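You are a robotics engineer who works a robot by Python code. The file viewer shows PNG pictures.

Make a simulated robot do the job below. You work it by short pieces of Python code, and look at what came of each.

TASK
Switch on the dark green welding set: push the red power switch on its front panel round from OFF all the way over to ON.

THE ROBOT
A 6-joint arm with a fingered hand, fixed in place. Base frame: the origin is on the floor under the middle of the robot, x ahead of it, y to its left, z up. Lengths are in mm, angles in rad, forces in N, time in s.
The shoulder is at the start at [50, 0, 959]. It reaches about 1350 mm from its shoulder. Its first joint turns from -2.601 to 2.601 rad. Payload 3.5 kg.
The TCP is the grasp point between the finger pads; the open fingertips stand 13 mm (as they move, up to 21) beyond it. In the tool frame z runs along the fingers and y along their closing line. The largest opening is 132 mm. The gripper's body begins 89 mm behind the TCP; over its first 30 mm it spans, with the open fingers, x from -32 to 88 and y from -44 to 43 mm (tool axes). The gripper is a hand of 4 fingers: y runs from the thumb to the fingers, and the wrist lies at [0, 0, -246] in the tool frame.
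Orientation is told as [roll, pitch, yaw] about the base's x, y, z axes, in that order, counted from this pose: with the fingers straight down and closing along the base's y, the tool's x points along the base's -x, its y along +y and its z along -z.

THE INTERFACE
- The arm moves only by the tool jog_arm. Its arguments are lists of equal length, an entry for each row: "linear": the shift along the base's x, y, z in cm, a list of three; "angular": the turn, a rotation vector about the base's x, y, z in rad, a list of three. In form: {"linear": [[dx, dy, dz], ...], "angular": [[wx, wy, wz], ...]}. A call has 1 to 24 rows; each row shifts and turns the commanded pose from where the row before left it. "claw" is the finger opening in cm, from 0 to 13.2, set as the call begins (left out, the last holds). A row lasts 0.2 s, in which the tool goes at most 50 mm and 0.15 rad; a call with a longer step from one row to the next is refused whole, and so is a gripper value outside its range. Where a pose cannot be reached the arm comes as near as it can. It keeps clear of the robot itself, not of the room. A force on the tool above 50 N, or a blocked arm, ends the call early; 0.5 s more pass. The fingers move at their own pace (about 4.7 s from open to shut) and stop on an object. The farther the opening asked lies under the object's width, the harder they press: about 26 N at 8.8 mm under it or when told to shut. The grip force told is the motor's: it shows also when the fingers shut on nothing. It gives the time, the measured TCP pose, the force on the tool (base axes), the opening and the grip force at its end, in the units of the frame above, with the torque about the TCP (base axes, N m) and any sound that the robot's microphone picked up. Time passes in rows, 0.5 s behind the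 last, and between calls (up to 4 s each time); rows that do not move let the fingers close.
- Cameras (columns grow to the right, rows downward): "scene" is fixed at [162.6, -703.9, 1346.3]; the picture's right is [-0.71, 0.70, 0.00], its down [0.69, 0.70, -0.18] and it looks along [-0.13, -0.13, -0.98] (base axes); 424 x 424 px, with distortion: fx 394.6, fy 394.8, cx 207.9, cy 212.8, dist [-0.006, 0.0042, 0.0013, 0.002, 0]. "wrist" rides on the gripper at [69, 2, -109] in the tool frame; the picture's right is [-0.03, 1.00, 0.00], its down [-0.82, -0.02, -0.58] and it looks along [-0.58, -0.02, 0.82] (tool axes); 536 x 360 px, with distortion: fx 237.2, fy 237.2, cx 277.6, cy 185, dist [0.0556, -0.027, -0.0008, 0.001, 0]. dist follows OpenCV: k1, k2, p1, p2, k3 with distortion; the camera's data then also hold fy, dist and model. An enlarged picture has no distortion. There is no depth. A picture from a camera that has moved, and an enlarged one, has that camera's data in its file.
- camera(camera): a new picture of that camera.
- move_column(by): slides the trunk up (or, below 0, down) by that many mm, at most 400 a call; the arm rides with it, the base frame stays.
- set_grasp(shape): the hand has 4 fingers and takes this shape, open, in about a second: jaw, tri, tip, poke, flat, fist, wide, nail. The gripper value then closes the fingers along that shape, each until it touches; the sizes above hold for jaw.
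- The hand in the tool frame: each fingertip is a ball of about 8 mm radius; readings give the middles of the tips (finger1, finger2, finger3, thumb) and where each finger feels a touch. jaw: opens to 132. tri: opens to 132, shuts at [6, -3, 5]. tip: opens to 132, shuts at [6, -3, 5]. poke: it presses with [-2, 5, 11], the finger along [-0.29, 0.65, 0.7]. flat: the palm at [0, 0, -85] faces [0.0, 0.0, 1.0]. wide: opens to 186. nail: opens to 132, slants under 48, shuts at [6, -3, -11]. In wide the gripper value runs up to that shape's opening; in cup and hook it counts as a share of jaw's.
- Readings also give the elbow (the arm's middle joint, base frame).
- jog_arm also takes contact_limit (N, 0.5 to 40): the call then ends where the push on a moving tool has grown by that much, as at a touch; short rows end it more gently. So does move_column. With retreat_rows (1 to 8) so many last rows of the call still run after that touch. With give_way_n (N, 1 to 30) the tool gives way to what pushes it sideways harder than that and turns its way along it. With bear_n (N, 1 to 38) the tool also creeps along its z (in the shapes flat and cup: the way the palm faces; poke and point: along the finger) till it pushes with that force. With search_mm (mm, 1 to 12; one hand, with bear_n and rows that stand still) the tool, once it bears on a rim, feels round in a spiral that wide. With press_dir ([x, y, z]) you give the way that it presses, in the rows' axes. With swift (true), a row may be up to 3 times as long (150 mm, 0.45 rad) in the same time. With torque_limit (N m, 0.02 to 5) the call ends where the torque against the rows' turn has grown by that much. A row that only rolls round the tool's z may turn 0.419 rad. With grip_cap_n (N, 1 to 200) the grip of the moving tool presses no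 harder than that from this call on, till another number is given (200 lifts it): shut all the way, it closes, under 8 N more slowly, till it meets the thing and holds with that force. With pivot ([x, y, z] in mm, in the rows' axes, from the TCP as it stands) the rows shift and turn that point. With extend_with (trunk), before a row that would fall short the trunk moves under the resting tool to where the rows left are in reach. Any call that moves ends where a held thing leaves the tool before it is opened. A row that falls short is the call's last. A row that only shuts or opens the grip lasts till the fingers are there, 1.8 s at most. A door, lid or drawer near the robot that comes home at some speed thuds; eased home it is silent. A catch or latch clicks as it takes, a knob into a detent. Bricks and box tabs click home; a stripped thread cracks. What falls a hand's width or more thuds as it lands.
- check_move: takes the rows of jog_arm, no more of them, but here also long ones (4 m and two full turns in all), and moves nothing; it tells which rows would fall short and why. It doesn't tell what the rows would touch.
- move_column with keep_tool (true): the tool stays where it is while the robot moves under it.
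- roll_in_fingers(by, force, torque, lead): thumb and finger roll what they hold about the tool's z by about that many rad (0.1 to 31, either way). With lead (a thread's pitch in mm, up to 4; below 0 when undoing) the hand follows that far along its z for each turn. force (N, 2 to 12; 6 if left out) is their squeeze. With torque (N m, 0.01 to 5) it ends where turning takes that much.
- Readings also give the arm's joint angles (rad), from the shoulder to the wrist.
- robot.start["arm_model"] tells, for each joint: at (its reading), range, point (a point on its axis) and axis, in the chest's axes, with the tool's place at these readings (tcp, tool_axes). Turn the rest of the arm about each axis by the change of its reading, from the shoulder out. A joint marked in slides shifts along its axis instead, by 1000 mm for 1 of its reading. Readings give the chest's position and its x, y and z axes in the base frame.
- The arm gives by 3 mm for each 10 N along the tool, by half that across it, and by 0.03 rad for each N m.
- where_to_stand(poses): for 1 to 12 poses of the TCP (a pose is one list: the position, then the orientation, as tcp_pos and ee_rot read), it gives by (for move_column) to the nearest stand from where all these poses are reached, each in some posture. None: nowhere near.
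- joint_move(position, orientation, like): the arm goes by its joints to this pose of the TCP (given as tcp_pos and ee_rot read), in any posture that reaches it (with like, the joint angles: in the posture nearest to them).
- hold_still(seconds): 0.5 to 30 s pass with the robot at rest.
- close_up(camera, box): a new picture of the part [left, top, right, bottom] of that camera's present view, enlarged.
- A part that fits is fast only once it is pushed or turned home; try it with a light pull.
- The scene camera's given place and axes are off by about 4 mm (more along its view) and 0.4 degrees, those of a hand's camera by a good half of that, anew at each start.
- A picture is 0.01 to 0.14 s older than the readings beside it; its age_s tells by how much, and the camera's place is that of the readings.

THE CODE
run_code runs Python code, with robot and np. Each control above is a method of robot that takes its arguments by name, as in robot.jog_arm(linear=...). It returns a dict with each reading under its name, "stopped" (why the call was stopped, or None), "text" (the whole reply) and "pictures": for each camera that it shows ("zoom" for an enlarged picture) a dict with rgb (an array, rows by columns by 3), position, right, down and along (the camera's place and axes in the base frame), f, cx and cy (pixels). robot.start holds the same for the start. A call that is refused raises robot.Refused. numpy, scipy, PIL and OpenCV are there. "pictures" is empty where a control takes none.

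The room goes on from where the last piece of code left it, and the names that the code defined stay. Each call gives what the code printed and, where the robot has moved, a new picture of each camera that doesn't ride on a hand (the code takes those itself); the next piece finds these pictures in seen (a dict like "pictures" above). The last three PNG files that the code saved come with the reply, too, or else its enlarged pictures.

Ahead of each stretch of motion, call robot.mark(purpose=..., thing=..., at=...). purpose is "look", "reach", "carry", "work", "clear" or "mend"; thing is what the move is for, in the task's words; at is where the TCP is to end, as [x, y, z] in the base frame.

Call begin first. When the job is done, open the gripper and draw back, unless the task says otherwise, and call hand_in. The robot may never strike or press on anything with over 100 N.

Request:
begin()

```text
The code runs in /workdir/runs/start0.
time: 0.0
tcp_pos: [-139.6, -660.5, 712.3]
ee_rot: [0.001, 0.001, 0.0]
ft_force: [0.3, 0.3, 0.6]
moment: [-0.02, -0.02, -0.01]
finger_gap: 132.0
grip_force: 0.0
shape: jaw
fingertips: [[18.1, 73.9, 5.1], [-17.7, 74.0, 5.5], [-18.1, -72.9, 5.1], [18.5, -74.1, 5.3]]
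joint angles: [1.85, 0.0, 0.066, 0.141, 0.0, -1.571, 2.862]
elbow: [-109.4, -561.7, 959.9]
trunk travel left (down, up): [-624.0, 346.0]
chest position: [0.1, 0.3, 958.3]
chest axes: [[1.0, -0.0004, 0.0], [0.0004, 1.0, 0.0], [0.0, 0.0, 1.0]]
at 0 s; pictures: scene
```

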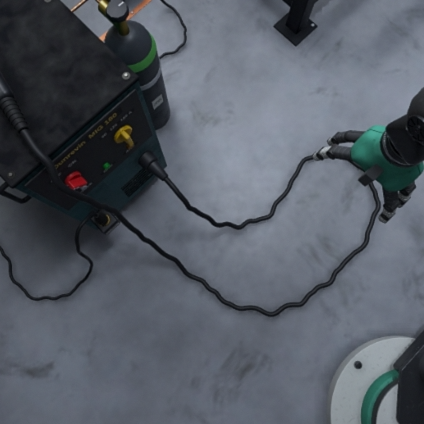

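```python
from PIL import Image
import json
print({k:v for k,v in robot.start.items() if k not in('pictures','text')})
def save(p,n,s=1):
    im=Image.fromarray(np.asarray(p['rgb']).astype('uint8'))
    if s!=1: im=im.resize((int(im.width*s),int(im.height*s)),Image.LANCZOS)
    im.save(n)
r=robot.close_up(camera='scene',box=[0,80,180,260]); z1=r['pictures']['zoom']; save(z1,'a.png')
print({k:v for k,v in z1.items() if k!='rgb'}, z1['rgb'].shape)
r=robot.close_up(camera='scene',box=[45,145,115,215]); z2=r['pictures']['zoom']; save(z2,'b.png')
print({k:v for k,v in z2.items() if k!='rgb'})
r=robot.camera(camera='wrist'); w0=r['pictures']['wrist']; save(w0,'c.png',2)
print({k:v for k,v in w0.items() if k!='rgb'})
```

```text
{'stopped': None, 'time': 0.0, 'tcp_pos': [-139.6, -660.5, 712.3], 'ee_rot': [0.001, 0.001, 0.0], 'ft_force': [0.3, 0.3, 0.6], 'moment': [-0.02, -0.02, -0.01], 'finger_gap': 132.0, 'grip_force': 0.0, 'shape': 'jaw', 'fingertips': [[18.1, 73.9, 5.1], [-17.7, 74.0, 5.5], [-18.1, -72.9, 5.1], [18.5, -74.1, 5.3]], 'joint angles': [1.85, 0.0, 0.066, 0.141, 0.0, -1.571, 2.862], 'elbow': [-109.4, -561.7, 959.9], 'trunk travel left (down, up)': [-624.0, 346.0], 'chest position': [0.1, 0.3, 958.3], 'chest axes': [[1.0, -0.0004, 0.0], [0.0004, 1.0, 0.0], [0.0, 0.0, 1.0]], 'arm_model': {'at': [1.85005, 0.00017, 0.06615, 0.14085, 0.0, -1.5708, 2.86269], 'range': [[-2.56563, 2.56563], [0.0, 0.0], [0.0, 0.31416], [0.0, 0.31416], [-2.86234, 2.86234], [-2.00713, 2.00713], [-3.00197, 3.00197]], 'point': [[50.0, 0.0, -110.0], [50.0, 0.0, 0.0], [-67.5, -409.7, 0.0], [-111.8, -564.4, 0.0], [-111.8, -564.4, 0.0], [-139.4, -660.5, 0.0], [-139.4, -660.5, -65.0]], 'axis': [[0.0, 0.0, -1.0], [0.0, 0.0, 0.0], [-0.2756, -0.9613, 0.0], [-0.2756, -0.9613, 0.0], [-0.2756, -0.9613,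 0.0], [-0.9613, 0.2756, 0.0], [0.0, -0.0001, -1.0]], 'slides': [False, False, True, True, False, False, False], 'tcp': [-139.4, -660.5, -246.3], 'tool_axes': [[-1.0, 0.0003, 0.0], [0.0003, 1.0, -0.0001], [0.0, -0.0001, -1.0]]}}
{'position': array([ 162.6, -703.9, 1346.3]), 'right': array([-0.7146,  0.6995,  0.    ]), 'down': array([ 0.6875,  0.7023, -0.1847]), 'along': array([-0.1292, -0.132 , -0.9828]), 'f': 922.8, 'cx': 489.1, 'cy': 312.9, 'age_s': 0.092} (424, 424, 3)
{'position': array([ 162.6, -703.9, 1346.3]), 'right': array([-0.7146,  0.6995,  0.    ]), 'down': array([ 0.6875,  0.7023, -0.1847]), 'along': array([-0.1292, -0.132 , -0.9828]), 'f': 2371.5, 'cx': 983.0, 'cy': 410.1, 'age_s': 0.092}
{'position': array([-208.7, -658.7,  821.3]), 'right': array([0.0256, 0.9997, 0.002 ]), 'down': array([ 0.8154, -0.022 ,  0.5784]), 'along': array([ 0.5783, -0.0133, -0.8157]), 'f': 237.2, 'cx': 277.6, 'cy': 185.0, 'fy': 237.2, 'dist': array([ 0.0556, -0.027 , -0.0008,  0.001 ,  0.    ]), 'model': 'radial', 'age_s': 0.029}
at 0 s; pictures: a.png, b.png, c.png
```

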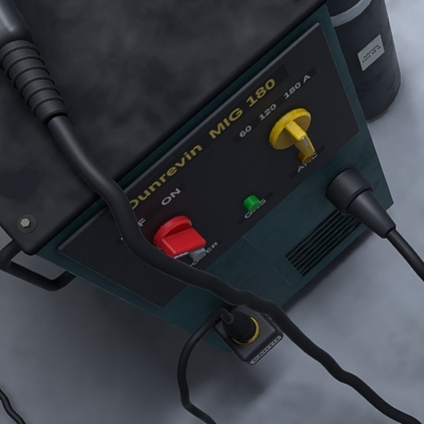

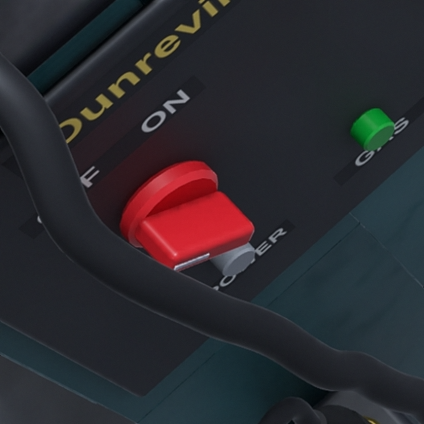

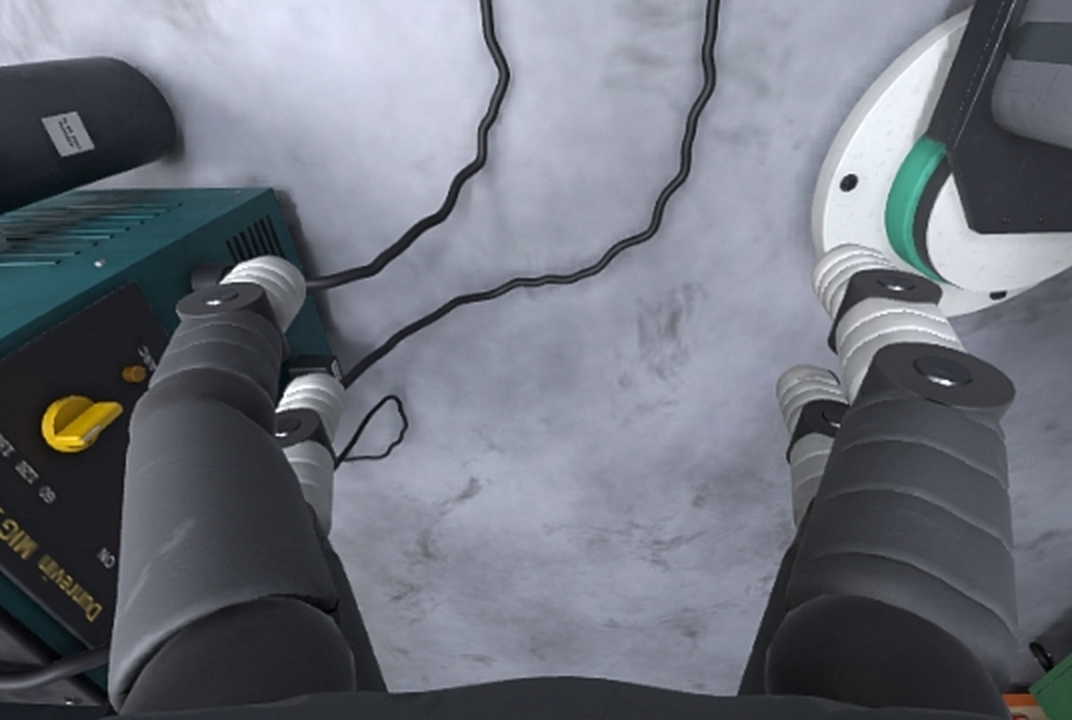

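```python
r=robot.close_up(camera='wrist',box=[0,140,110,250]); w1=r['pictures']['zoom']; save(w1,'a.png',2)
print({k:v for k,v in w1.items() if k!='rgb'}, w1['rgb'].shape)
r=robot.close_up(camera='wrist',box=[0,230,110,360]); w2=r['pictures']['zoom']; save(w2,'b.png',2)
print({k:v for k,v in w2.items() if k!='rgb'}, w2['rgb'].shape)
r=robot.close_up(camera='scene',box=[85,100,160,175]); z3=r['pictures']['zoom']; save(z3,'c.png',2)
print({k:v for k,v in z3.items() if k!='rgb'})
```

```text
{'position': array([-208.7, -658.7,  821.3]), 'right': array([0.0256, 0.9997, 0.002 ]), 'down': array([ 0.8154, -0.022 ,  0.5784]), 'along': array([ 0.5783, -0.0133, -0.8157]), 'f': 786.1, 'cx': 925.6, 'cy': 145.6, 'age_s': 0.029} (357, 536, 3)
{'position': array([-208.7, -658.7,  821.3]), 'right': array([0.0256, 0.9997, 0.002 ]), 'down': array([ 0.8154, -0.022 ,  0.5784]), 'along': array([ 0.5783, -0.0133, -0.8157]), 'f': 649.3, 'cx': 764.7, 'cy': -120.7, 'age_s': 0.029} (357, 536, 3)
{'position': array([ 162.6, -703.9, 1346.3]), 'right': array([-0.7146,  0.6995,  0.    ]), 'down': array([ 0.6875,  0.7023, -0.1847]), 'along': array([-0.1292, -0.132 , -0.9828]), 'f': 2219.3, 'cx': 693.8, 'cy': 636.4, 'age_s': 0.092}
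at 0 s; pictures: a.png, b.png, c.png
```

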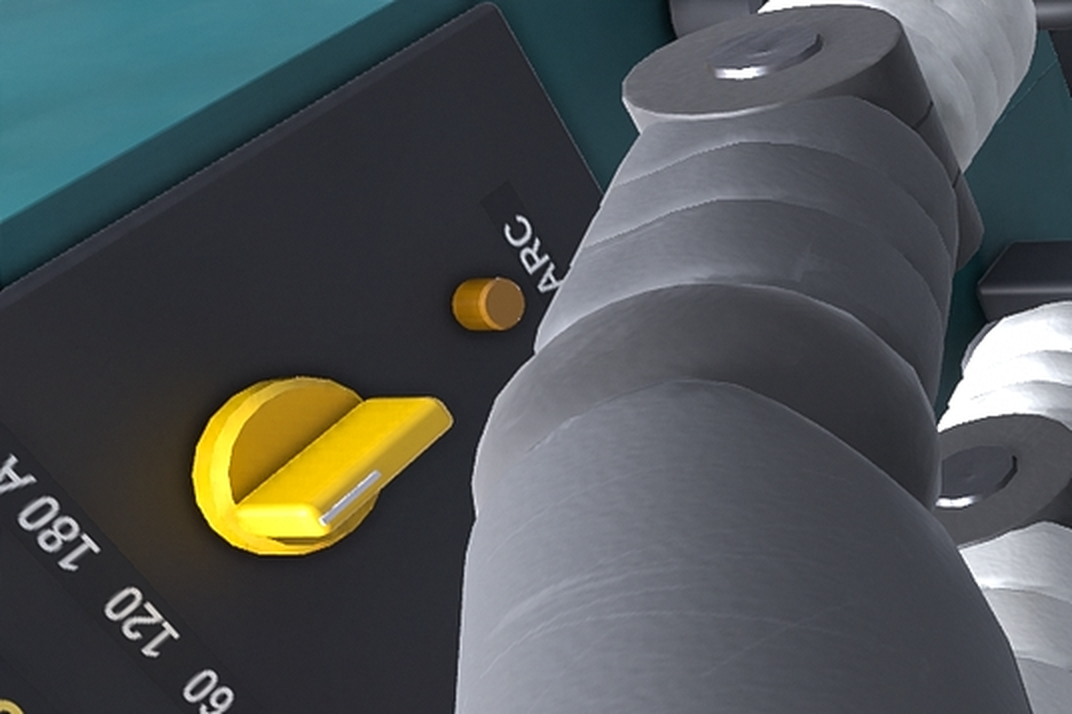

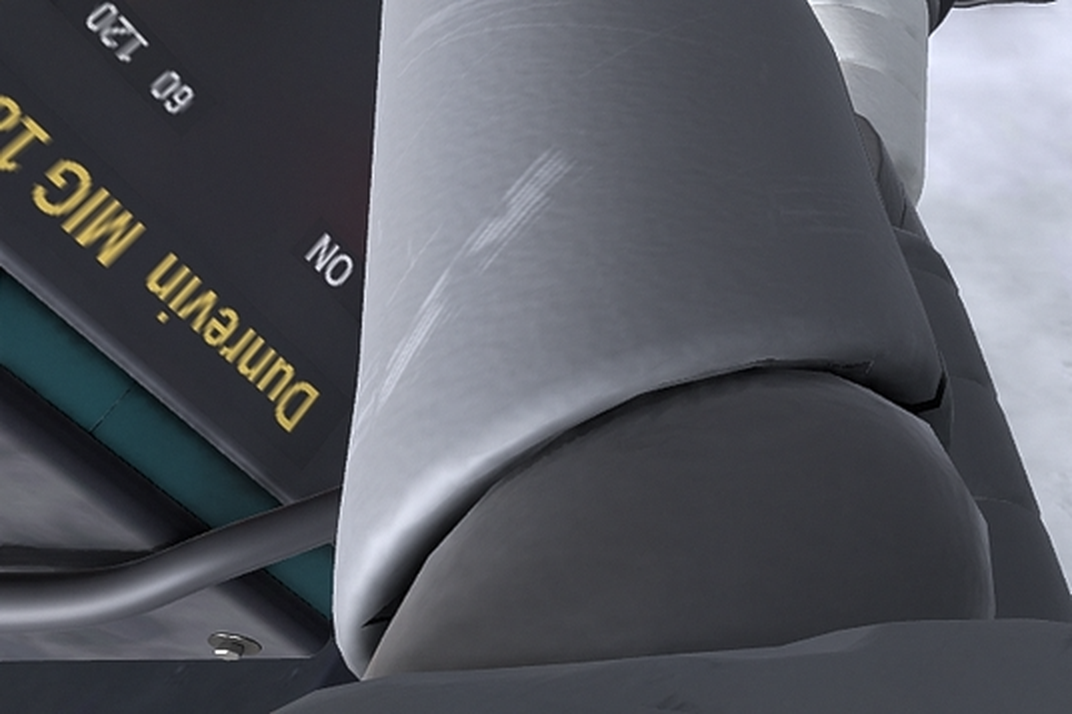

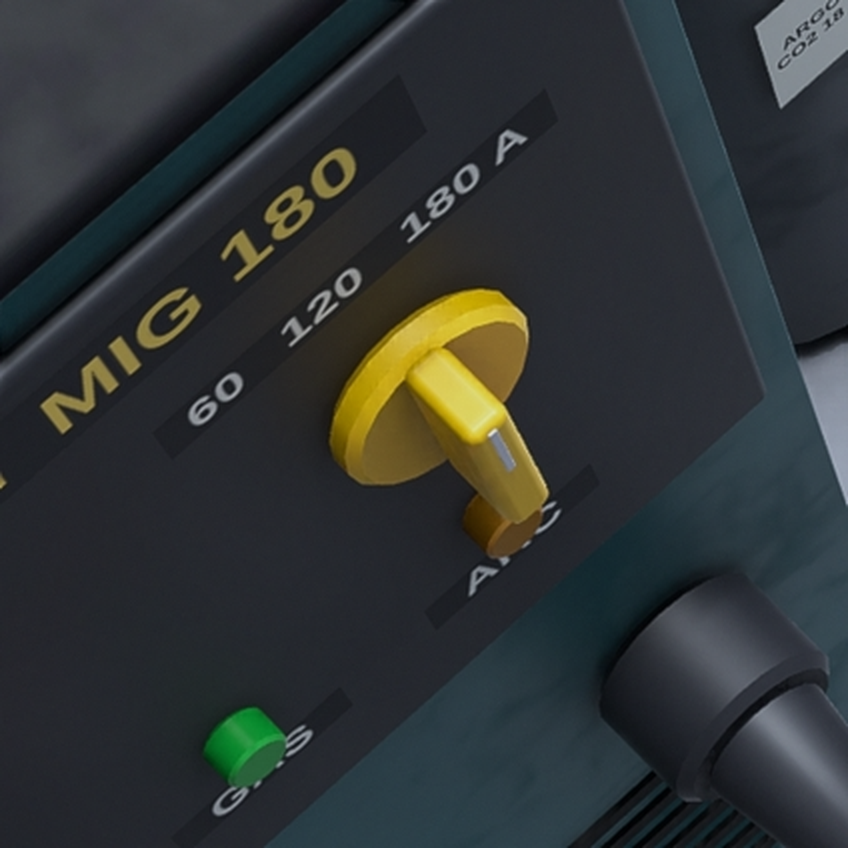

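```python
np.set_printoptions(precision=3,suppress=True)
def ray(p,u,v,s=1):
    u=(u+.5)/s-.5; v=(v+.5)/s-.5
    d=p['along']+p['right']*(u-p['cx'])/p['f']+p['down']*(v-p['cy'])/p['f']
    return np.array(p['position'],float), d/np.linalg.norm(d)
def tri(*rs):
    A=np.zeros((3,3));b=np.zeros(3)
    for o,d in rs:
        M=np.eye(3)-np.outer(d,d);A+=M;b+=M@o
    x=np.linalg.solve(A,b)
    return x,[round(float(np.linalg.norm(np.cross(x-o,d))),1) for o,d in rs]
P={}
for n,a,b in [
 ('ON',ray(z2,165,111),ray(w2,330,260,2)),
 ('60',ray(z3,216,399,2),ray(w2,172,92,2)),
 ('120',ray(z3,322,306,2),ray(w1,142,621,2)),
 ('180',ray(z3,440,203,2),ray(w1,57,533,2)),
 ('corner',ray(z3,763,397,2),ray(w1,493,3,2)),
 ('arc',ray(z3,513,530,2),ray(w1,505,303,2)),
 ('mark top',ray(z3,492,432,2),ray(w1,324,523,2)),
 ('mark bot',ray(z3,511,470,2),ray(w1,378,474,2)),
 ('G',ray(z3,168,318,2),ray(w2,59,187,2)),
 ('D',ray(z2,69,131),ray(w2,297,408,2)),
 ('bolt',ray(z1,26,223),ray(w2,229,650,2)),
 ]:
    P[n],e=tri(a,b);print(n,P[n],e)
pts=np.array([P[k] for k in ['ON','60','120','180','corner','G','D']])
c=pts.mean(0);u,s,vt=np.linalg.svd(pts-c);print(c,vt,s)
```

```text
ON [  187.325 -1087.969   550.509] [1.1, 1.1]
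60 [   98.265 -1086.923   551.226] [0.9, 0.9]
120 [   71.497 -1086.871   550.783] [0.7, 0.7]
180 [   41.358 -1086.636   551.106] [0.8, 0.8]
corner [   -8.241 -1086.925   367.012] [1.2, 1.2]
arc [   62.634 -1077.716   429.048] [0.4, 0.4]
mark top [   62.566 -1055.865   526.351] [0.5, 0.5]
mark bot [   62.672 -1055.686   507.741] [1.0, 1.0]
G [   96.856 -1087.625   587.055] [1.1, 1.1]
D [  213.813 -1085.885   589.002] [0.4, 0.4]
bolt [  281.645 -1111.266   635.571] [1.2, 1.2]
[  100.125 -1086.976   535.242] [[-0.719 -0.    -0.695]
 [-0.695 -0.     0.719]
 [-0.     1.    -0.   ]] [244.583 107.686   1.651]
at 0 s; pictures: none, as the robot has not moved
```

```python
import cv2
def proj(p,X):
    X=np.asarray(X,float)-p['position']
    z=X@p['along']
    return p['cx']+p['f']*(X@p['right'])/z, p['cy']+p['f']*(X@p['down'])/z
def ony(r,y):
    o,d=r;return o+d*(y-o[1])/d[1]
def rect(p,y,x0,x1,z0,z1_,s,step=20):
    # as seen from the front: right = -x
    xs=x1-np.arange(int((x1-x0)*s))/s; zs=z1_-np.arange(int((z1_-z0)*s))/s
    X,Z=np.meshgrid(xs,zs)
    u,v=proj(p,np.stack([X,np.full_like(X,y),Z],-1))
    im=cv2.remap(np.asarray(p['rgb']).astype('uint8'),u.astype('float32'),v.astype('float32'),cv2.INTER_CUBIC)
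    im=np.clip(255*(im/255.)**0.75,0,255).astype('uint8').copy()
    for x in range(int(np.ceil(x0/step)*step),int(x1),step):
        cv2.line(im,(int((x1-x)*s),0),(int((x1-x)*s),10),(255,255,0));cv2.putText(im,str(x),(int((x1-x)*s)-10,22),0,.35,(255,255,0))
    for z in range(int(np.ceil(z0/step)*step),int(z1_),step):
        cv2.line(im,(0,int((z1_-z)*s)),(10,int((z1_-z)*s)),(255,255,0));cv2.putText(im,str(z),(12,int((z1_-z)*s)+4),0,.35,(255,255,0))
    return im
Image.fromarray(rect(z1,-1087,-40,340,150,660,2)).save('a.png')
Image.fromarray(rect(z2,-1056,150,280,440,580,6,10)).save('b.png')
save(z2,'c.png',2.5)
for n,uv,y in [('mark a',(175,269),-1055.8),('mark b',(209,256),-1055.8),('lamp',(238,262),-1077.7),('gas',(378,137),-1077.7),('F',(86,180),-1087)]:
    print(n,ony(ray(z2,*uv),y))
```

```text
mark a [  225.248 -1055.8     516.481]
mark b [  214.054 -1055.8     504.728]
lamp [  212.07  -1077.7     428.568]
gas [  137.699 -1077.7     427.837]
F [  223.92  -1087.      550.889]
at 0 s; pictures: a.png, b.png, c.png
```

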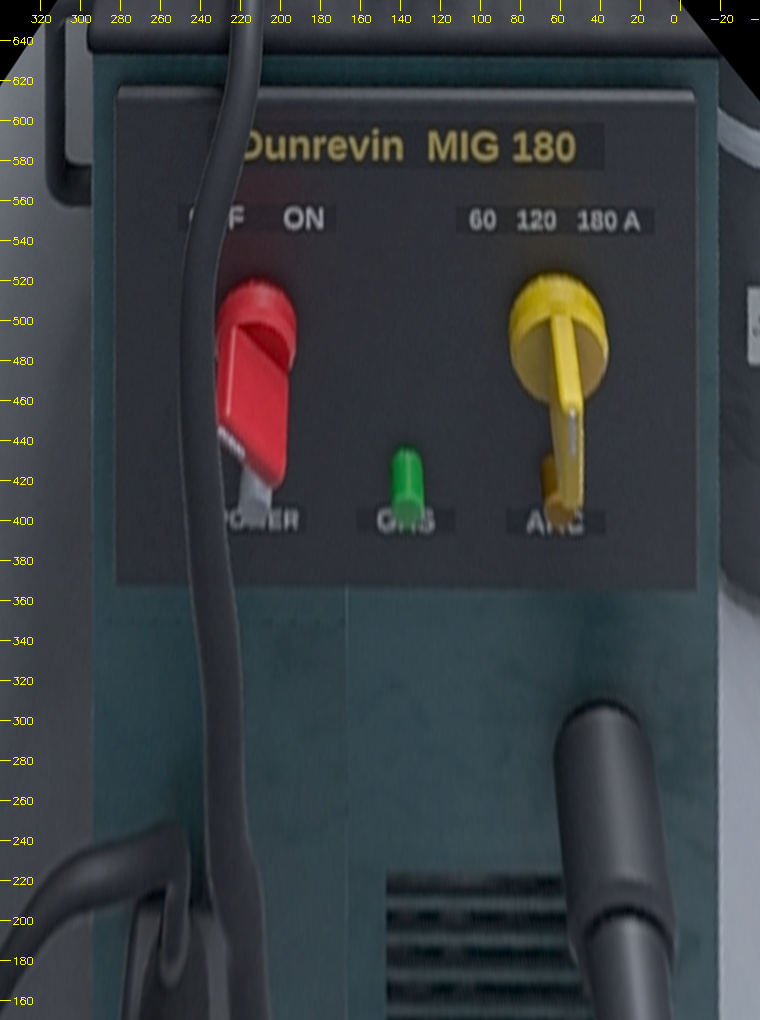

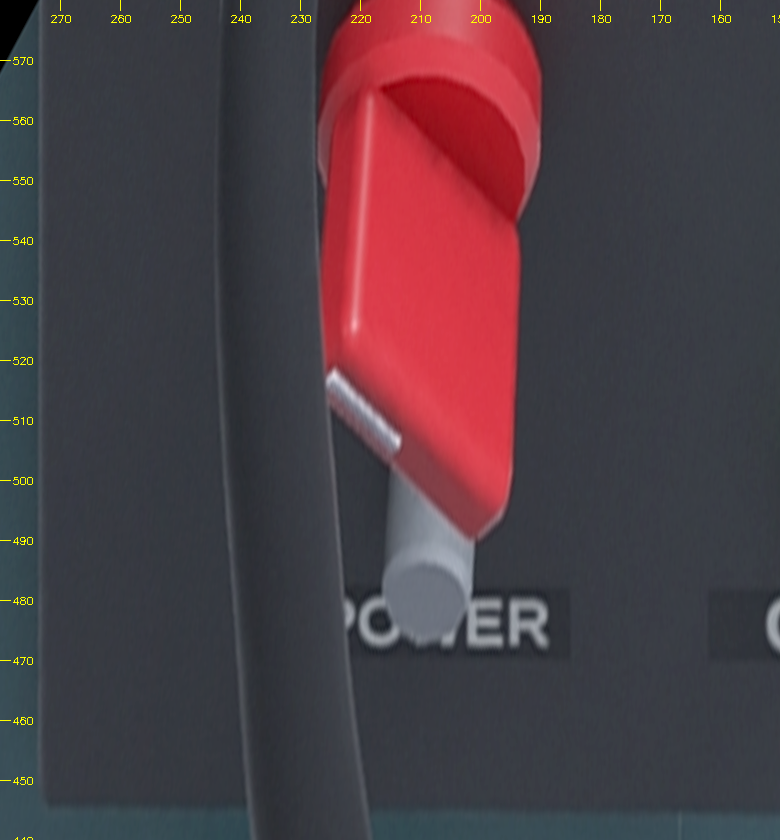

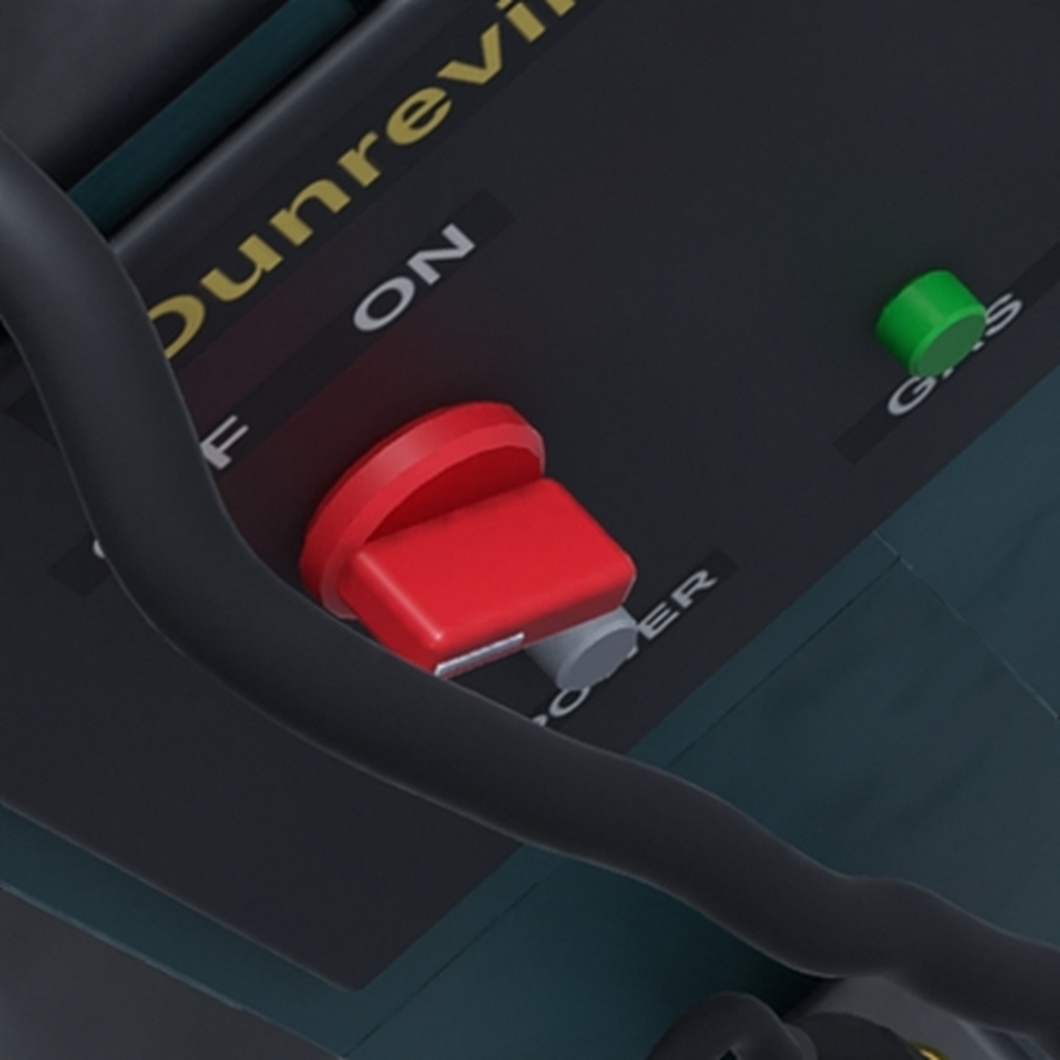

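```python
cab_s=[(55,120),(68,143),(85,168),(103,187),(118,203),(125,222),(133,240),(150,257),(175,269),(200,280),(230,295),(250,299),(272,309),(290,330),(310,350),(335,373),(360,398),(395,420)]
cs=np.array(cab_s,float); t=np.linspace(0,len(cs)-1,600); csi=np.c_[np.interp(t,range(len(cs)),cs[:,0]),np.interp(t,range(len(cs)),cs[:,1])]
def wray(p,u,v,s=1):
    u=(u+.5)/s-.5; v=(v+.5)/s-.5
    K=np.array([[p['f'],0,p['cx']],[0,p['fy'],p['cy']],[0,0,1]])
    x,y=cv2.undistortPoints(np.array([[[u,v]]],float),K,np.array(p['dist'],float))[0,0]
    d=p['along']+p['right']*x+p['down']*y
    return np.array(p['position'],float), d/np.linalg.norm(d)
for rw in [ray(w2,*q,2) for q in [(5,598),(90,598),(170,575),(250,545),(335,516)]]+[wray(w0,*q,2) for q in [(348,380),(375,355),(410,328),(460,302)]]:
    res=[tri(rw,ray(z1,*q)) for q in csi]
    e=np.array([np.linalg.norm(np.cross(x-rw[0],rw[1])) for x,_ in res])
    idx=[i for i in range(len(e)) if (i==0 or e[i]<e[i-1]) and (i==len(e)-1 or e[i]<=e[i+1]) and e[i]<8]
    print([(csi[i].round(),res[i][0].round(),round(e[i],1)) for i in idx])
for q in cab_s[3:]:
    print(q,[ony(ray(z1,*q),y).round() for y in(-1070,-1050,-1030,-1010)])
print(robot.check_move(linear=[[25,-25,-15]],angular=[[-1.2,0,0]])['text'])
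print(robot.check_move(linear=[[0,0,-2]]*10,angular=[[0,0,0]]*10)['text'])
print(robot.where_to_stand(poses=[[193,-1060,503,-1.57,0,0],[193,-960,503,-1.57,0,0]]))
r=robot.close_up(camera='wrist',box=[120,120,260,260]); w3=r['pictures']['zoom']; save(w3,'a.png',2)
r=robot.close_up(camera='scene',box=[60,170,160,270]); z4=r['pictures']['zoom']; save(z4,'b.png',2)
```

```text
[(array([ 68., 144.]), array([  215., -1132.,   646.]), np.float64(0.0))]
[(array([ 84., 166.]), array([  218., -1109.,   645.]), np.float64(0.0))]
[(array([102., 186.]), array([  219., -1090.,   639.]), np.float64(0.0))]
[(array([119., 205.]), array([  220., -1073.,   630.]), np.float64(0.1))]
[(array([127., 227.]), array([  228., -1060.,   617.]), np.float64(0.1))]
[(array([306., 346.]), array([ 204., -976.,  252.]), np.float64(0.2))]
[(array([326., 365.]), array([ 204., -956.,  185.]), np.float64(0.0))]
[(array([354., 392.]), array([ 205., -922.,  100.]), np.float64(0.3))]
[]
(103, 187) [array([  216., -1070.,   673.]), array([  213., -1050.,   710.]), array([  210., -1030.,   746.]), array([  207., -1010.,   783.])]
(118, 203) [array([  219., -1070.,   638.]), array([  216., -1050.,   677.]), array([  213., -1030.,   716.]), array([  210., -1010.,   754.])]
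(125, 222) [array([  228., -1070.,   606.]), array([  224., -1050.,   647.]), array([  221., -1030.,   687.]), array([  217., -1010.,   728.])]
(133, 240) [array([  236., -1070.,   571.]), array([  232., -1050.,   614.]), array([  228., -1030.,   656.]), array([  224., -1010.,   698.])]
(150, 257) [array([  240., -1070.,   522.]), array([  236., -1050.,   567.]), array([  232., -1030.,   612.]), array([  228., -1010.,   657.])]
(175, 269) [array([  236., -1070.,   463.]), array([  232., -1050.,   511.]), array([  228., -1030.,   559.]), array([  224., -1010.,   607.])]
(200, 280) [array([  231., -1070.,   396.]), array([  227., -1050.,   448.]), array([  223., -1030.,   500.]), array([  220., -1010.,   552.])]
(230, 295) [array([  225., -1070.,   298.]), array([  221., -1050.,   355.]), array([  218., -1030.,   413.]), array([  215., -1010.,   470.])]
(250, 299) [array([  214., -1070.,   238.]), array([  211., -1050.,   299.]), array([  209., -1030.,   359.]), array([  206., -1010.,   420.])]
(272, 309) [array([  207., -1070.,   146.]), array([  204., -1050.,   212.]), array([  202., -1030.,   277.]), array([  199., -1010.,   343.])]
(290, 330) [array([  214., -1070.,     9.]), array([  211., -1050.,    82.]), array([  208., -1030.,   155.]), array([  205., -1010.,   228.])]
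(310, 350) [array([  219., -1070.,  -167.]), array([  216., -1050.,   -85.]), array([  213., -1030.,    -2.]), array([  210., -1010.,    81.])]
(335, 373) [array([  226., -1070.,  -447.]), array([  222., -1050.,  -349.]), array([  219., -1030.,  -251.]), array([  215., -1010.,  -153.])]
(360, 398) [array([  238., -1070.,  -871.]), array([  234., -1050.,  -750.]), array([  230., -1030.,  -629.]), array([  226., -1010.,  -507.])]
(395, 420) [array([  233., -1070., -1672.]), array([  229., -1050., -1507.]), array([  225., -1030., -1342.]), array([  222., -1010., -1177.])]
would fall short: row 1 (row 1: the arm can't take that pose from this posture; short by 381.0 mm and 1.187 rad; no clear posture reaches the last pose from here; with extend_with the robot looks for a place from which the rows are in reach)
fingertips at the last pose, as now bent (base frame): [[93.0, -888.0, 491.0], [129.0, -888.0, 491.0], [129.0, -942.0, 629.0], [93.0, -942.0, 629.0]]
would fall short: row 1, 2, 3, 4, 5, 6, 7, 8, 9, 10 (row 1: the arm can't take that pose from this posture; short by 20.0 mm and 0.0 rad; the last pose is in reach with the trunk moved by -200.0 mm; with extend_with the robot looks for a place from which the rows are in reach)
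fingertips at the last pose, as now bent (base frame): [[-157.0, -587.0, 507.0], [-121.0, -587.0, 507.0], [-121.0, -735.0, 507.0], [-157.0, -735.0, 507.0]]
{'stopped': None, 'text': 'by: None', 'by': None, 'pictures': {}}
at 0 s; pictures: scene, a.png, b.png
```

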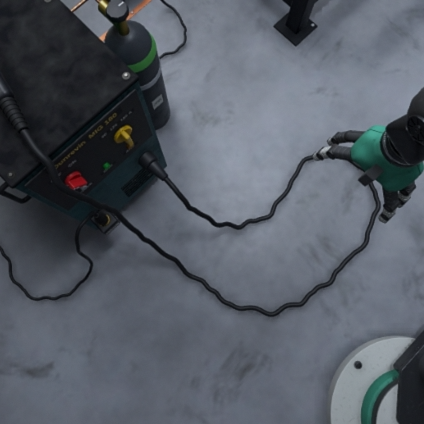

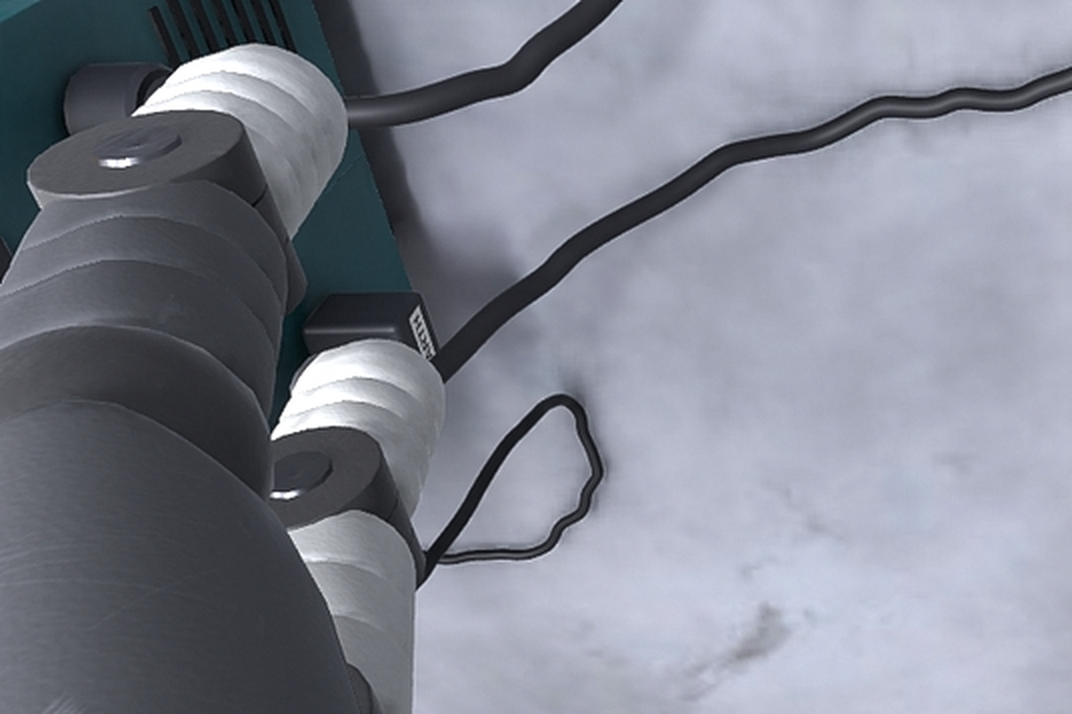

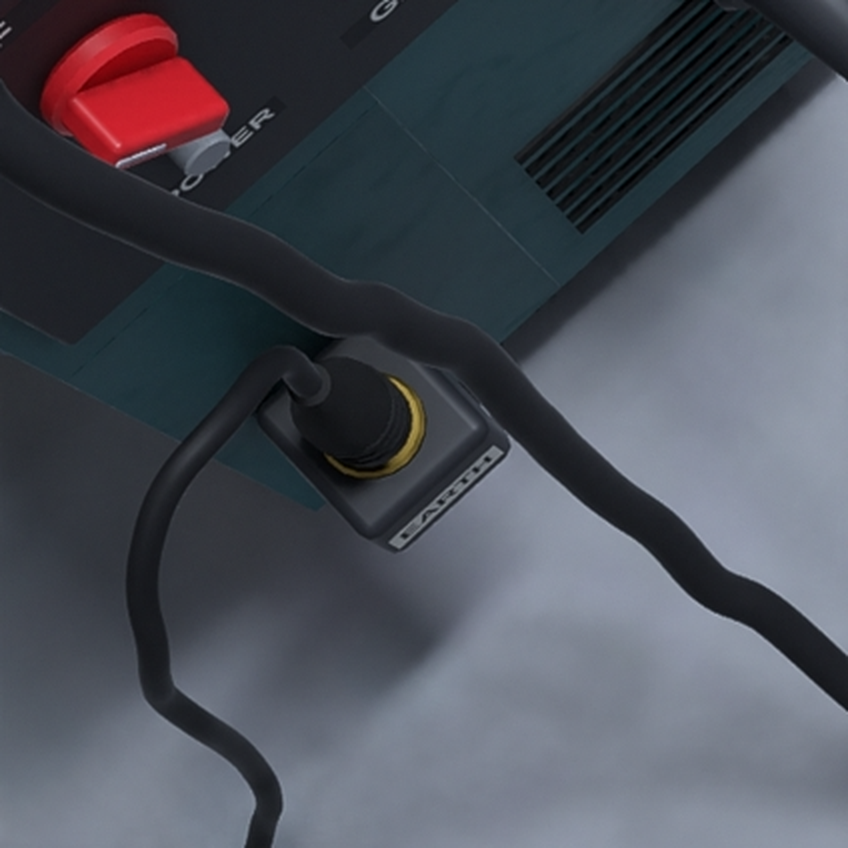

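```python
robot.mark(purpose='reach',thing='red power switch',at=[185,-1066,508])
r=robot.set_grasp(shape='poke');print(r['text'])
st=r
r=robot.camera(camera='wrist'); w4=r['pictures']['wrist']; save(w4,'a.png',2)
r=robot.close_up(camera='scene',box=[294,100,424,230]); z5=r['pictures']['zoom']; save(z5,'b.png',2)
```

```text
time: 1.6
tcp_pos: [-139.4, -660.5, 712.3]
ee_rot: [0.001, 0.001, 0.0]
ft_force: [-0.8, 0.2, -0.3]
moment: [0.01, 0.04, 0.02]
finger_gap: 0.1
grip_force: 0.0
shape: poke
fingertips: [[18.2, 12.1, -31.6], [-18.2, 9.2, -30.0], [-18.4, -9.5, -31.3], [0.7, 0.0, 4.1]]
joint angles: [1.85, 0.0, 0.066, 0.141, 0.0, -1.571, 2.862]
elbow: [-109.4, -561.7, 959.9]
trunk travel left (down, up): [-624.0, 346.0]
chest position: [0.1, 0.3, 958.3]
chest axes: [[1.0, 0.0, 0.0], [0.0, 1.0, 0.0], [0.0, 0.0, 1.0]]
at 2 s; pictures: scene, a.png, b.png
```

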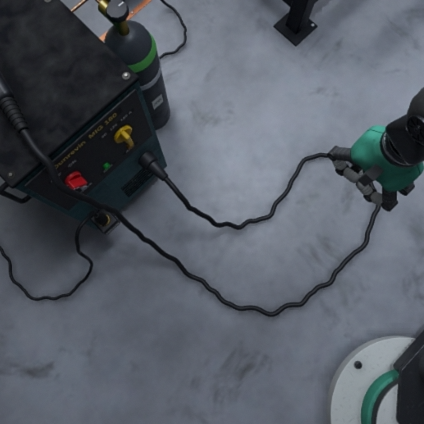

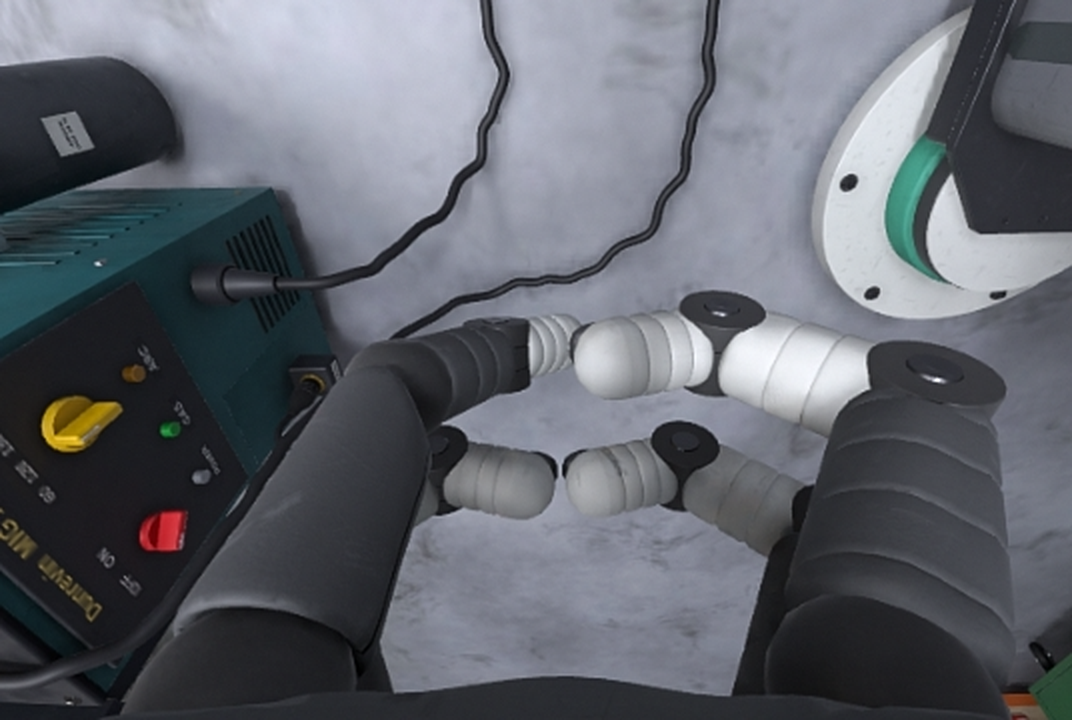

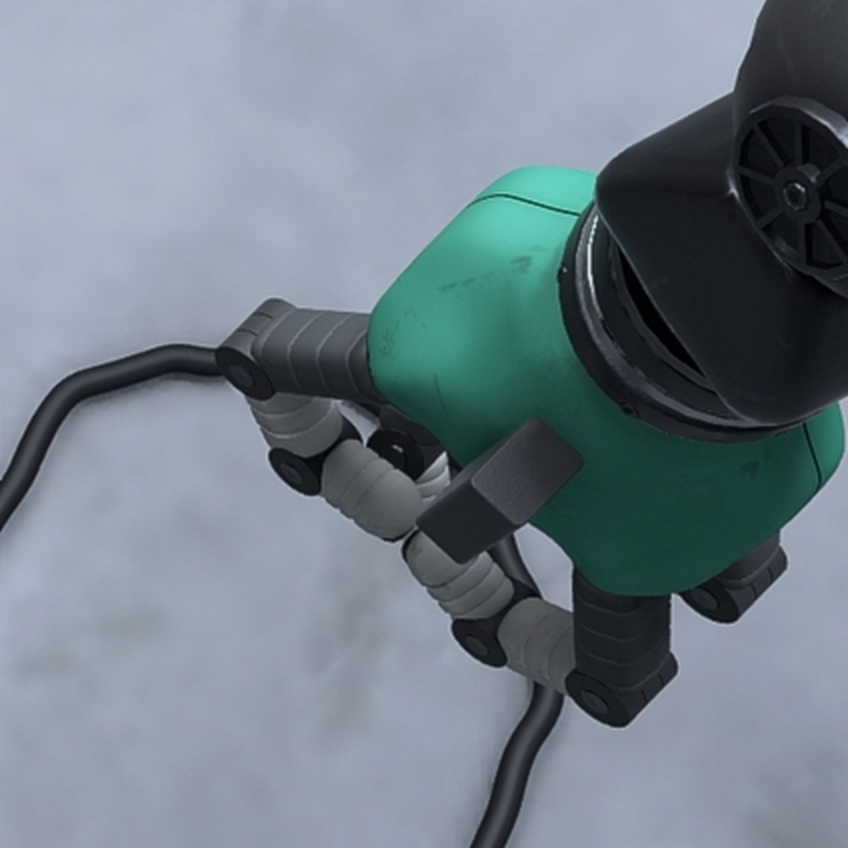

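```python
r=robot.close_up(camera='wrist',box=[50,235,130,295]); w5=r['pictures']['zoom']; save(w5,'a.png',2)
r=robot.close_up(camera='wrist',box=[20,195,170,345]); w6=r['pictures']['zoom']
im=np.clip(255*(w6['rgb']/255.)**0.6,0,255).astype('uint8'); Image.fromarray(im).resize((1072,714),Image.LANCZOS).save('b.png')
r=robot.close_up(camera='wrist',box=[170,130,400,280]); w7=r['pictures']['zoom']; save(w7,'c.png',2)
```

```text
at 2 s; pictures: a.png, b.png, c.png
```

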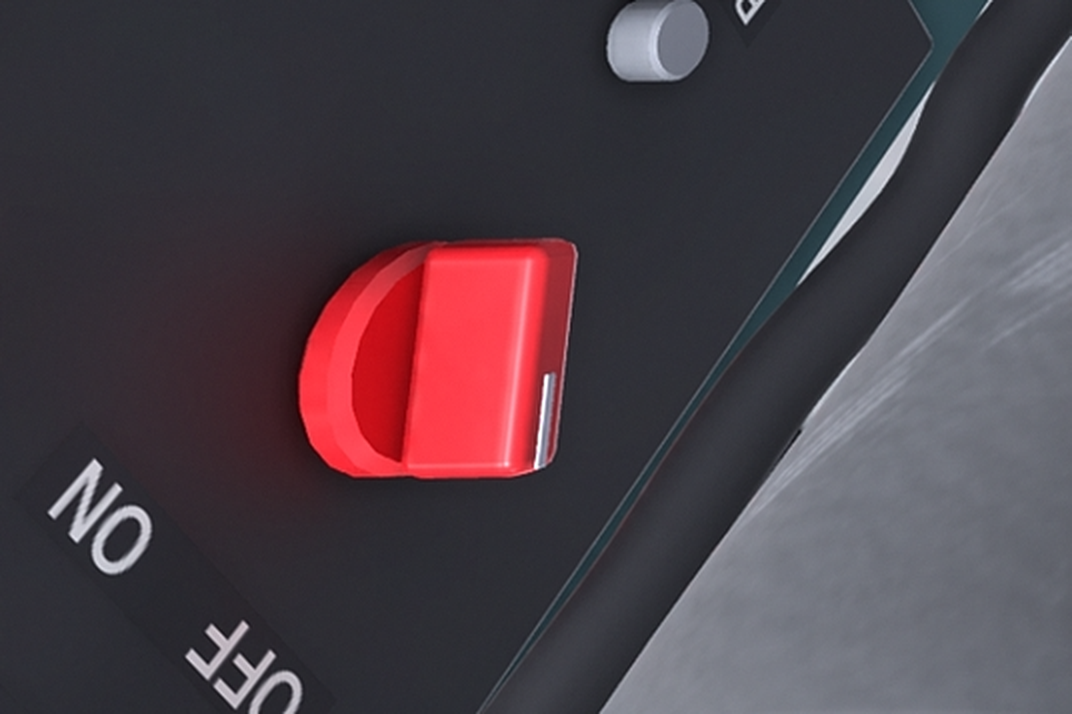

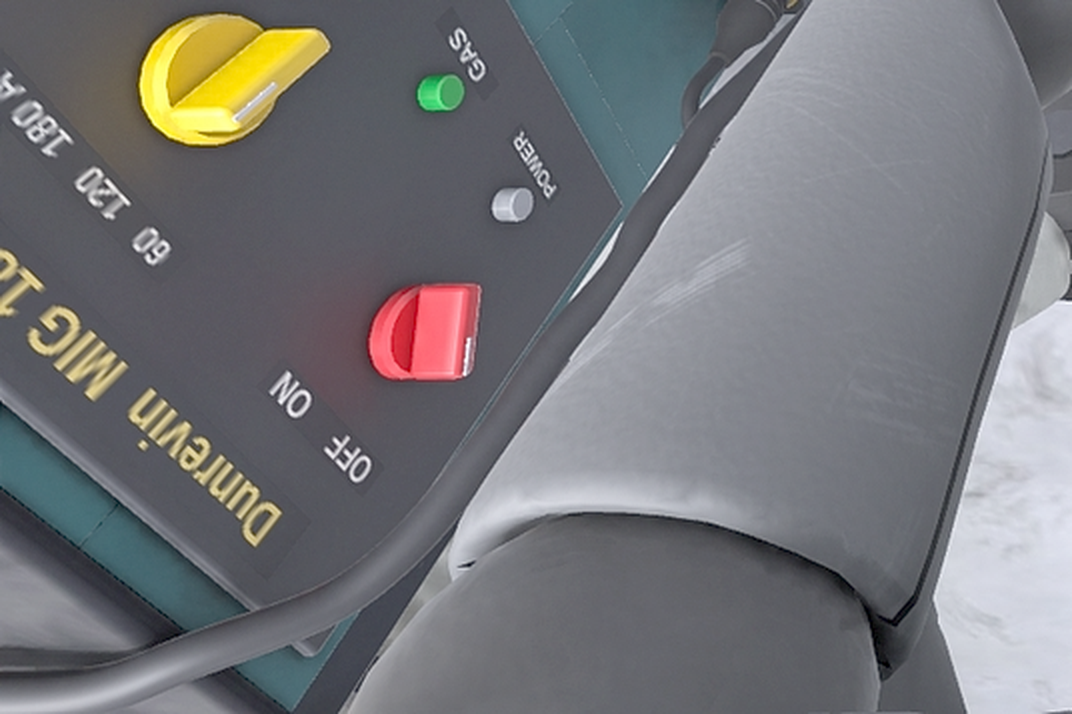

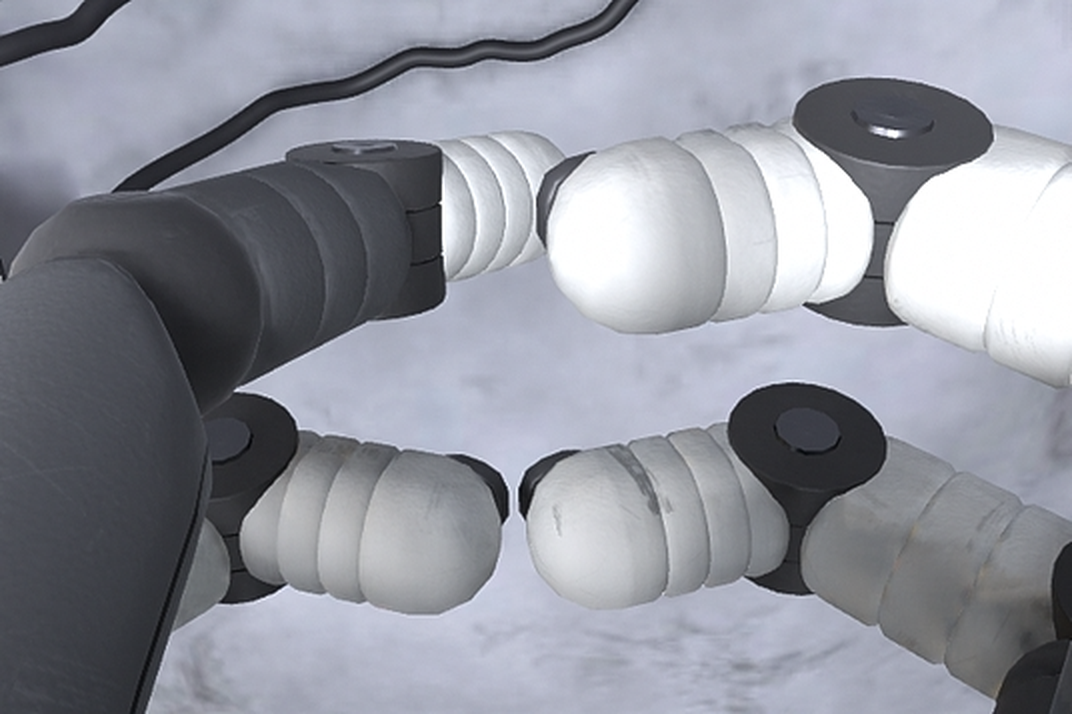

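```python
for n,a,b in [
 ('mark a',ray(z2,439,673,2.5),ray(w5,540,467,2)),
 ('mark b',ray(z2,523,640,2.5),ray(w5,551,374,2)),
 ('lamp',ray(z2,602,658,2.5),ray(w5,683,39,2)),
 ('upper corner',ray(z2,437,642,2.5),ray(w5,510,467,2)),
 ('tail corner',ray(z2,630,570,2.5),ray(w5,535,255,2)),
 ('root upper',ray(z2,360,550,2.5),ray(w5,405,466,2)),
 ('root tail',ray(z2,547,477,2.5),ray(w5,427,256,2)),
 ('pl corner',ray(z2,360,992,2.5),ray(w5,932,44,2)),
 ]:
    P[n],e=tri(a,b);print(n,P[n],e)
cab=[]
for rw in [ray(w6,*q,2) for q in [(100,688),(200,650),(300,612),(370,577),(430,522),(470,465),(510,410),(550,355),(595,300),(630,245),(665,190),(700,135)]]:
    res=[tri(rw,ray(z1,*q)) for q in csi]
    e=np.array([np.linalg.norm(np.cross(x-rw[0],rw[1])) for x,_ in res])
    idx=[i for i in range(len(e)) if (i==0 or e[i]<e[i-1]) and (i==len(e)-1 or e[i]<=e[i+1]) and e[i]<8]
    print([(csi[i].round(),res[i][0].round(),round(e[i],1)) for i in idx]); cab.append(res[idx[0]][0])
cab+= [np.array([204,-976,252.]),np.array([204,-956,185.])]
cab=np.array(cab)
```

```text
mark a [  224.491 -1056.767   516.817] [1.3, 1.3]
mark b [  213.334 -1056.528   505.853] [1.2, 1.2]
lamp [  210.985 -1077.288   429.668] [1.1, 1.1]
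upper corner [  221.59  -1059.544   518.746] [1.2, 1.2]
tail corner [  195.673 -1058.386   494.159] [1.2, 1.2]
root upper [  220.602 -1077.541   518.865] [1.1, 1.1]
root tail [  195.191 -1077.528   494.303] [0.9, 0.9]
pl corner [  281.402 -1087.92    366.974] [1.5, 1.5]
[(array([ 89., 172.]), array([  218., -1103.,   643.]), np.float64(0.0))]
[(array([114., 198.]), array([  219., -1079.,   631.]), np.float64(0.0))]
[(array([127., 228.]), array([  229., -1061.,   614.]), np.float64(0.0))]
[(array([141., 248.]), array([  233., -1048.,   599.]), np.float64(0.1))]
[(array([158., 261.]), array([  232., -1038.,   578.]), np.float64(0.0))]
[(array([172., 267.]), array([  230., -1035.,   556.]), np.float64(0.1))]
[(array([186., 274.]), array([  226., -1030.,   533.]), np.float64(0.1))]
[(array([202., 281.]), array([  222., -1025.,   509.]), np.float64(0.1))]
[(array([219., 290.]), array([  218., -1016.,   483.]), np.float64(0.1))]
[(array([232., 295.]), array([  215., -1015.,   453.]), np.float64(0.0))]
[(array([251., 299.]), array([  205., -1007.,   427.]), np.float64(0.1))]
[(array([263., 305.]), array([  201., -1004.,   393.]), np.float64(0.1))]
at 2 s; pictures: none, as the robot has not moved
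```

```python
from scipy.spatial.transform import Rotation as Ro
from scipy.optimize import least_squares
R0=np.diag([-1.,1,-1])
def Rof(r): return Ro.from_euler('xyz',r['ee_rot']).as_matrix()@R0
Rn=Rof(st); pn=np.array(st['tcp_pos'])
def tl(r): return Rn.T@(r[0]-pn),Rn.T@r[1]
def onx(r,x): o,d=tl(r); return o+d*(x-o[0])/d[0]
print('f1 dist',onx(ray(w7,893,120,2),27),'f1 mid',onx(wray(w4,935,372,2),28),'f2 dist',onx(ray(w7,807,432,2),-9),'f3 dist',onx(ray(w7,228,442,2),-9))
print('from scene', [onx(ray(z5,*q,2),-28) for q in[(243,372),(296,472),(478,643),(597,700)]])
print('thumb dist',[onx(ray(w7,365,150,2),x) for x in(14,17,20)], [onx(ray(w7,140,290,2),x) for x in(15,20,25)])
am=robot.start['arm_model']; q0=np.array(am['at'])
def fk(q,h):
    R=np.eye(3);t=np.zeros(3)
    for i in range(7):
        a=np.array(am['axis'][i]);p=np.array(am['point'][i]);d=q[i]-q0[i]
        if am['slides'][i]: t=t+R@a*d*1000
        elif np.linalg.norm(a)>0:
            Ri=Ro.from_rotvec(a*d).as_matrix(); t=t+R@(p-Ri@p); R=R@Ri
    return R@np.array(am['tcp'])+t+[0,0,h], R@np.array(am['tool_axes']).T
def ik(p,R,x0):
    def f(x):
        pp,RR=fk([x[0],0,x[1]/2,x[1]/2,x[2],x[3],x[4]],x[5]*1000)
        return np.r_[(pp-p)/200,Ro.from_matrix(RR@R.T).as_rotvec()]
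    s=least_squares(f,x0);return s.x,s.cost
print(fk(q0,958.3))
```

```text
f1 dist [ 27.     31.355 -31.171] f1 mid [ 28.     54.26  -53.339] f2 dist [ -9.     29.96  -28.525] f3 dist [ -9.    -27.455 -28.353]
from scene [array([-28.   , -51.472, -51.115]), array([-28.   , -25.592, -30.553]), array([-28.   ,  33.781, -29.514]), array([-28.   ,  59.338, -50.511])]
thumb dist [array([ 14.   , -13.286, -10.921]), array([ 17.   , -12.461, -16.246]), array([ 20.   , -11.635, -21.572])] [array([ 15.   , -29.3  , -35.151]), array([ 20.   , -26.421, -41.956]), array([ 25.   , -23.543, -48.761])]
(array([-139.4, -660.5,  712. ]), array([[-1.,  0.,  0.],
       [ 0.,  1., -0.],
       [ 0., -0., -1.]]))
at 2 s; pictures: none, as the robot has not moved
```

```python
C=np.array([211.3,-1064.5,503.8]); TIP=np.array([0.7,0,4.1])
def seg(a,b,r0,r1,n=6): return [np.r_[np.array(a)*(1-s)+np.array(b)*s,r0*(1-s)+r1*s] for s in np.linspace(0,1,n)]
H=[]
H+=seg(TIP,[7,-14,-11],8,10)+seg([7,-14,-11],[18,-36,-38],10,12)+seg([18,-36,-38],[18,-36,-85],12,12)
for x,sg in[(18,1),(-18,1),(-18,-1)]:
    H+=seg([x,10*sg,-31],[x,31*sg,-30],9,11)+seg([x,31*sg,-30],[x,56*sg,-52],11,13)+seg([x,56*sg,-52],[x,36*sg,-85],13,12)
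for x in(-20,0,20):
    for y in(-35,-12,12,35):
        for z in(-100,-125): H.append([x,y,z,17])
H+=seg([0,0,-150],[0,0,-246],40,45)+seg([40,0,-120],[72,0,-112],18,20)
H=np.array(H)
cabi=np.concatenate([np.linspace(cab[i],cab[i+1],10) for i in range(len(cab)-1)])
def tn(phi): return np.array([-np.sin(phi),0,np.cos(phi)]),np.array([-np.cos(phi),0,-np.sin(phi)])
def ball(phi,rc=14): t,n=tn(phi); return C+rc*t-12.7*n
def box(Pw,c,ax,h):
    d=np.abs((Pw-c)@np.array(ax).T)-h
    return np.linalg.norm(np.maximum(d,0),axis=1)+np.minimum(d.max(1),0)
def clear(b,R,phi):
    Pw=(H[:,:3]-TIP)@R.T+b; r=H[:,3]
    dc=(np.linalg.norm(Pw[:,None]-cabi[None],axis=2).min(1)-r-7.5).min()
    dp=(box(Pw,[137,-1387,320],np.eye(3),[160,300,320])-r).min()
    dy=(box(Pw,[62,-1072,504],np.eye(3),[25,16,25])-r).min()
    t,n=tn(phi)
    db=(box(Pw[3:],[C[0],-1067,C[2]],[t,n,[0,1,0]],[19.5,4.7,10.4])-r[3:]).min()
    return np.array([dc,dp,dy,db])
def Rmk(yaw,pitch,roll):
    # yaw: toward +x, pitch: down; roll 0: camera on top
    z=np.array([np.sin(yaw)*np.cos(pitch),-np.cos(yaw)*np.cos(pitch),-np.sin(pitch)])
    x=np.array([0,0,1.])-z*z[2];x/=np.linalg.norm(x)
    return np.c_[x,np.cross(z,x),z]@Ro.from_rotvec([0,0,roll]).as_matrix()
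FD=np.array([-.29,.65,.7]);D=np.radians
out=[]
for yaw in range(20,70,5):
  for pit in range(-20,50,10):
    for rol in range(-180,180,15):
        R=Rmk(D(yaw),D(pit),D(rol))
        cl=np.min([clear(ball(D(p)),R,D(p)) for p in(135,180,210,232)],0)
        out.append([yaw,pit,rol,*cl,(R@FD)@tn(D(135))[1],(R@FD)@tn(D(225))[1]])
out=np.array(out)
ok=out[(out[:,3]>7)&(out[:,4]>10)&(out[:,5]>12)&(out[:,6]>-1.5)]
ok=ok[np.argsort(-ok[:,3])]
np.set_printoptions(precision=2,suppress=True,linewidth=150)
for o in ok[:60]:
    R=Rmk(*D(o[:3])); x,c=ik(ball(D(135))-R@TIP,R,[1.6,.4,1.2,-.8,1.,.55])
    print(o,x,round(c,4))
```

```text
at 2 s; pictures: none, as the robot has not moved
```

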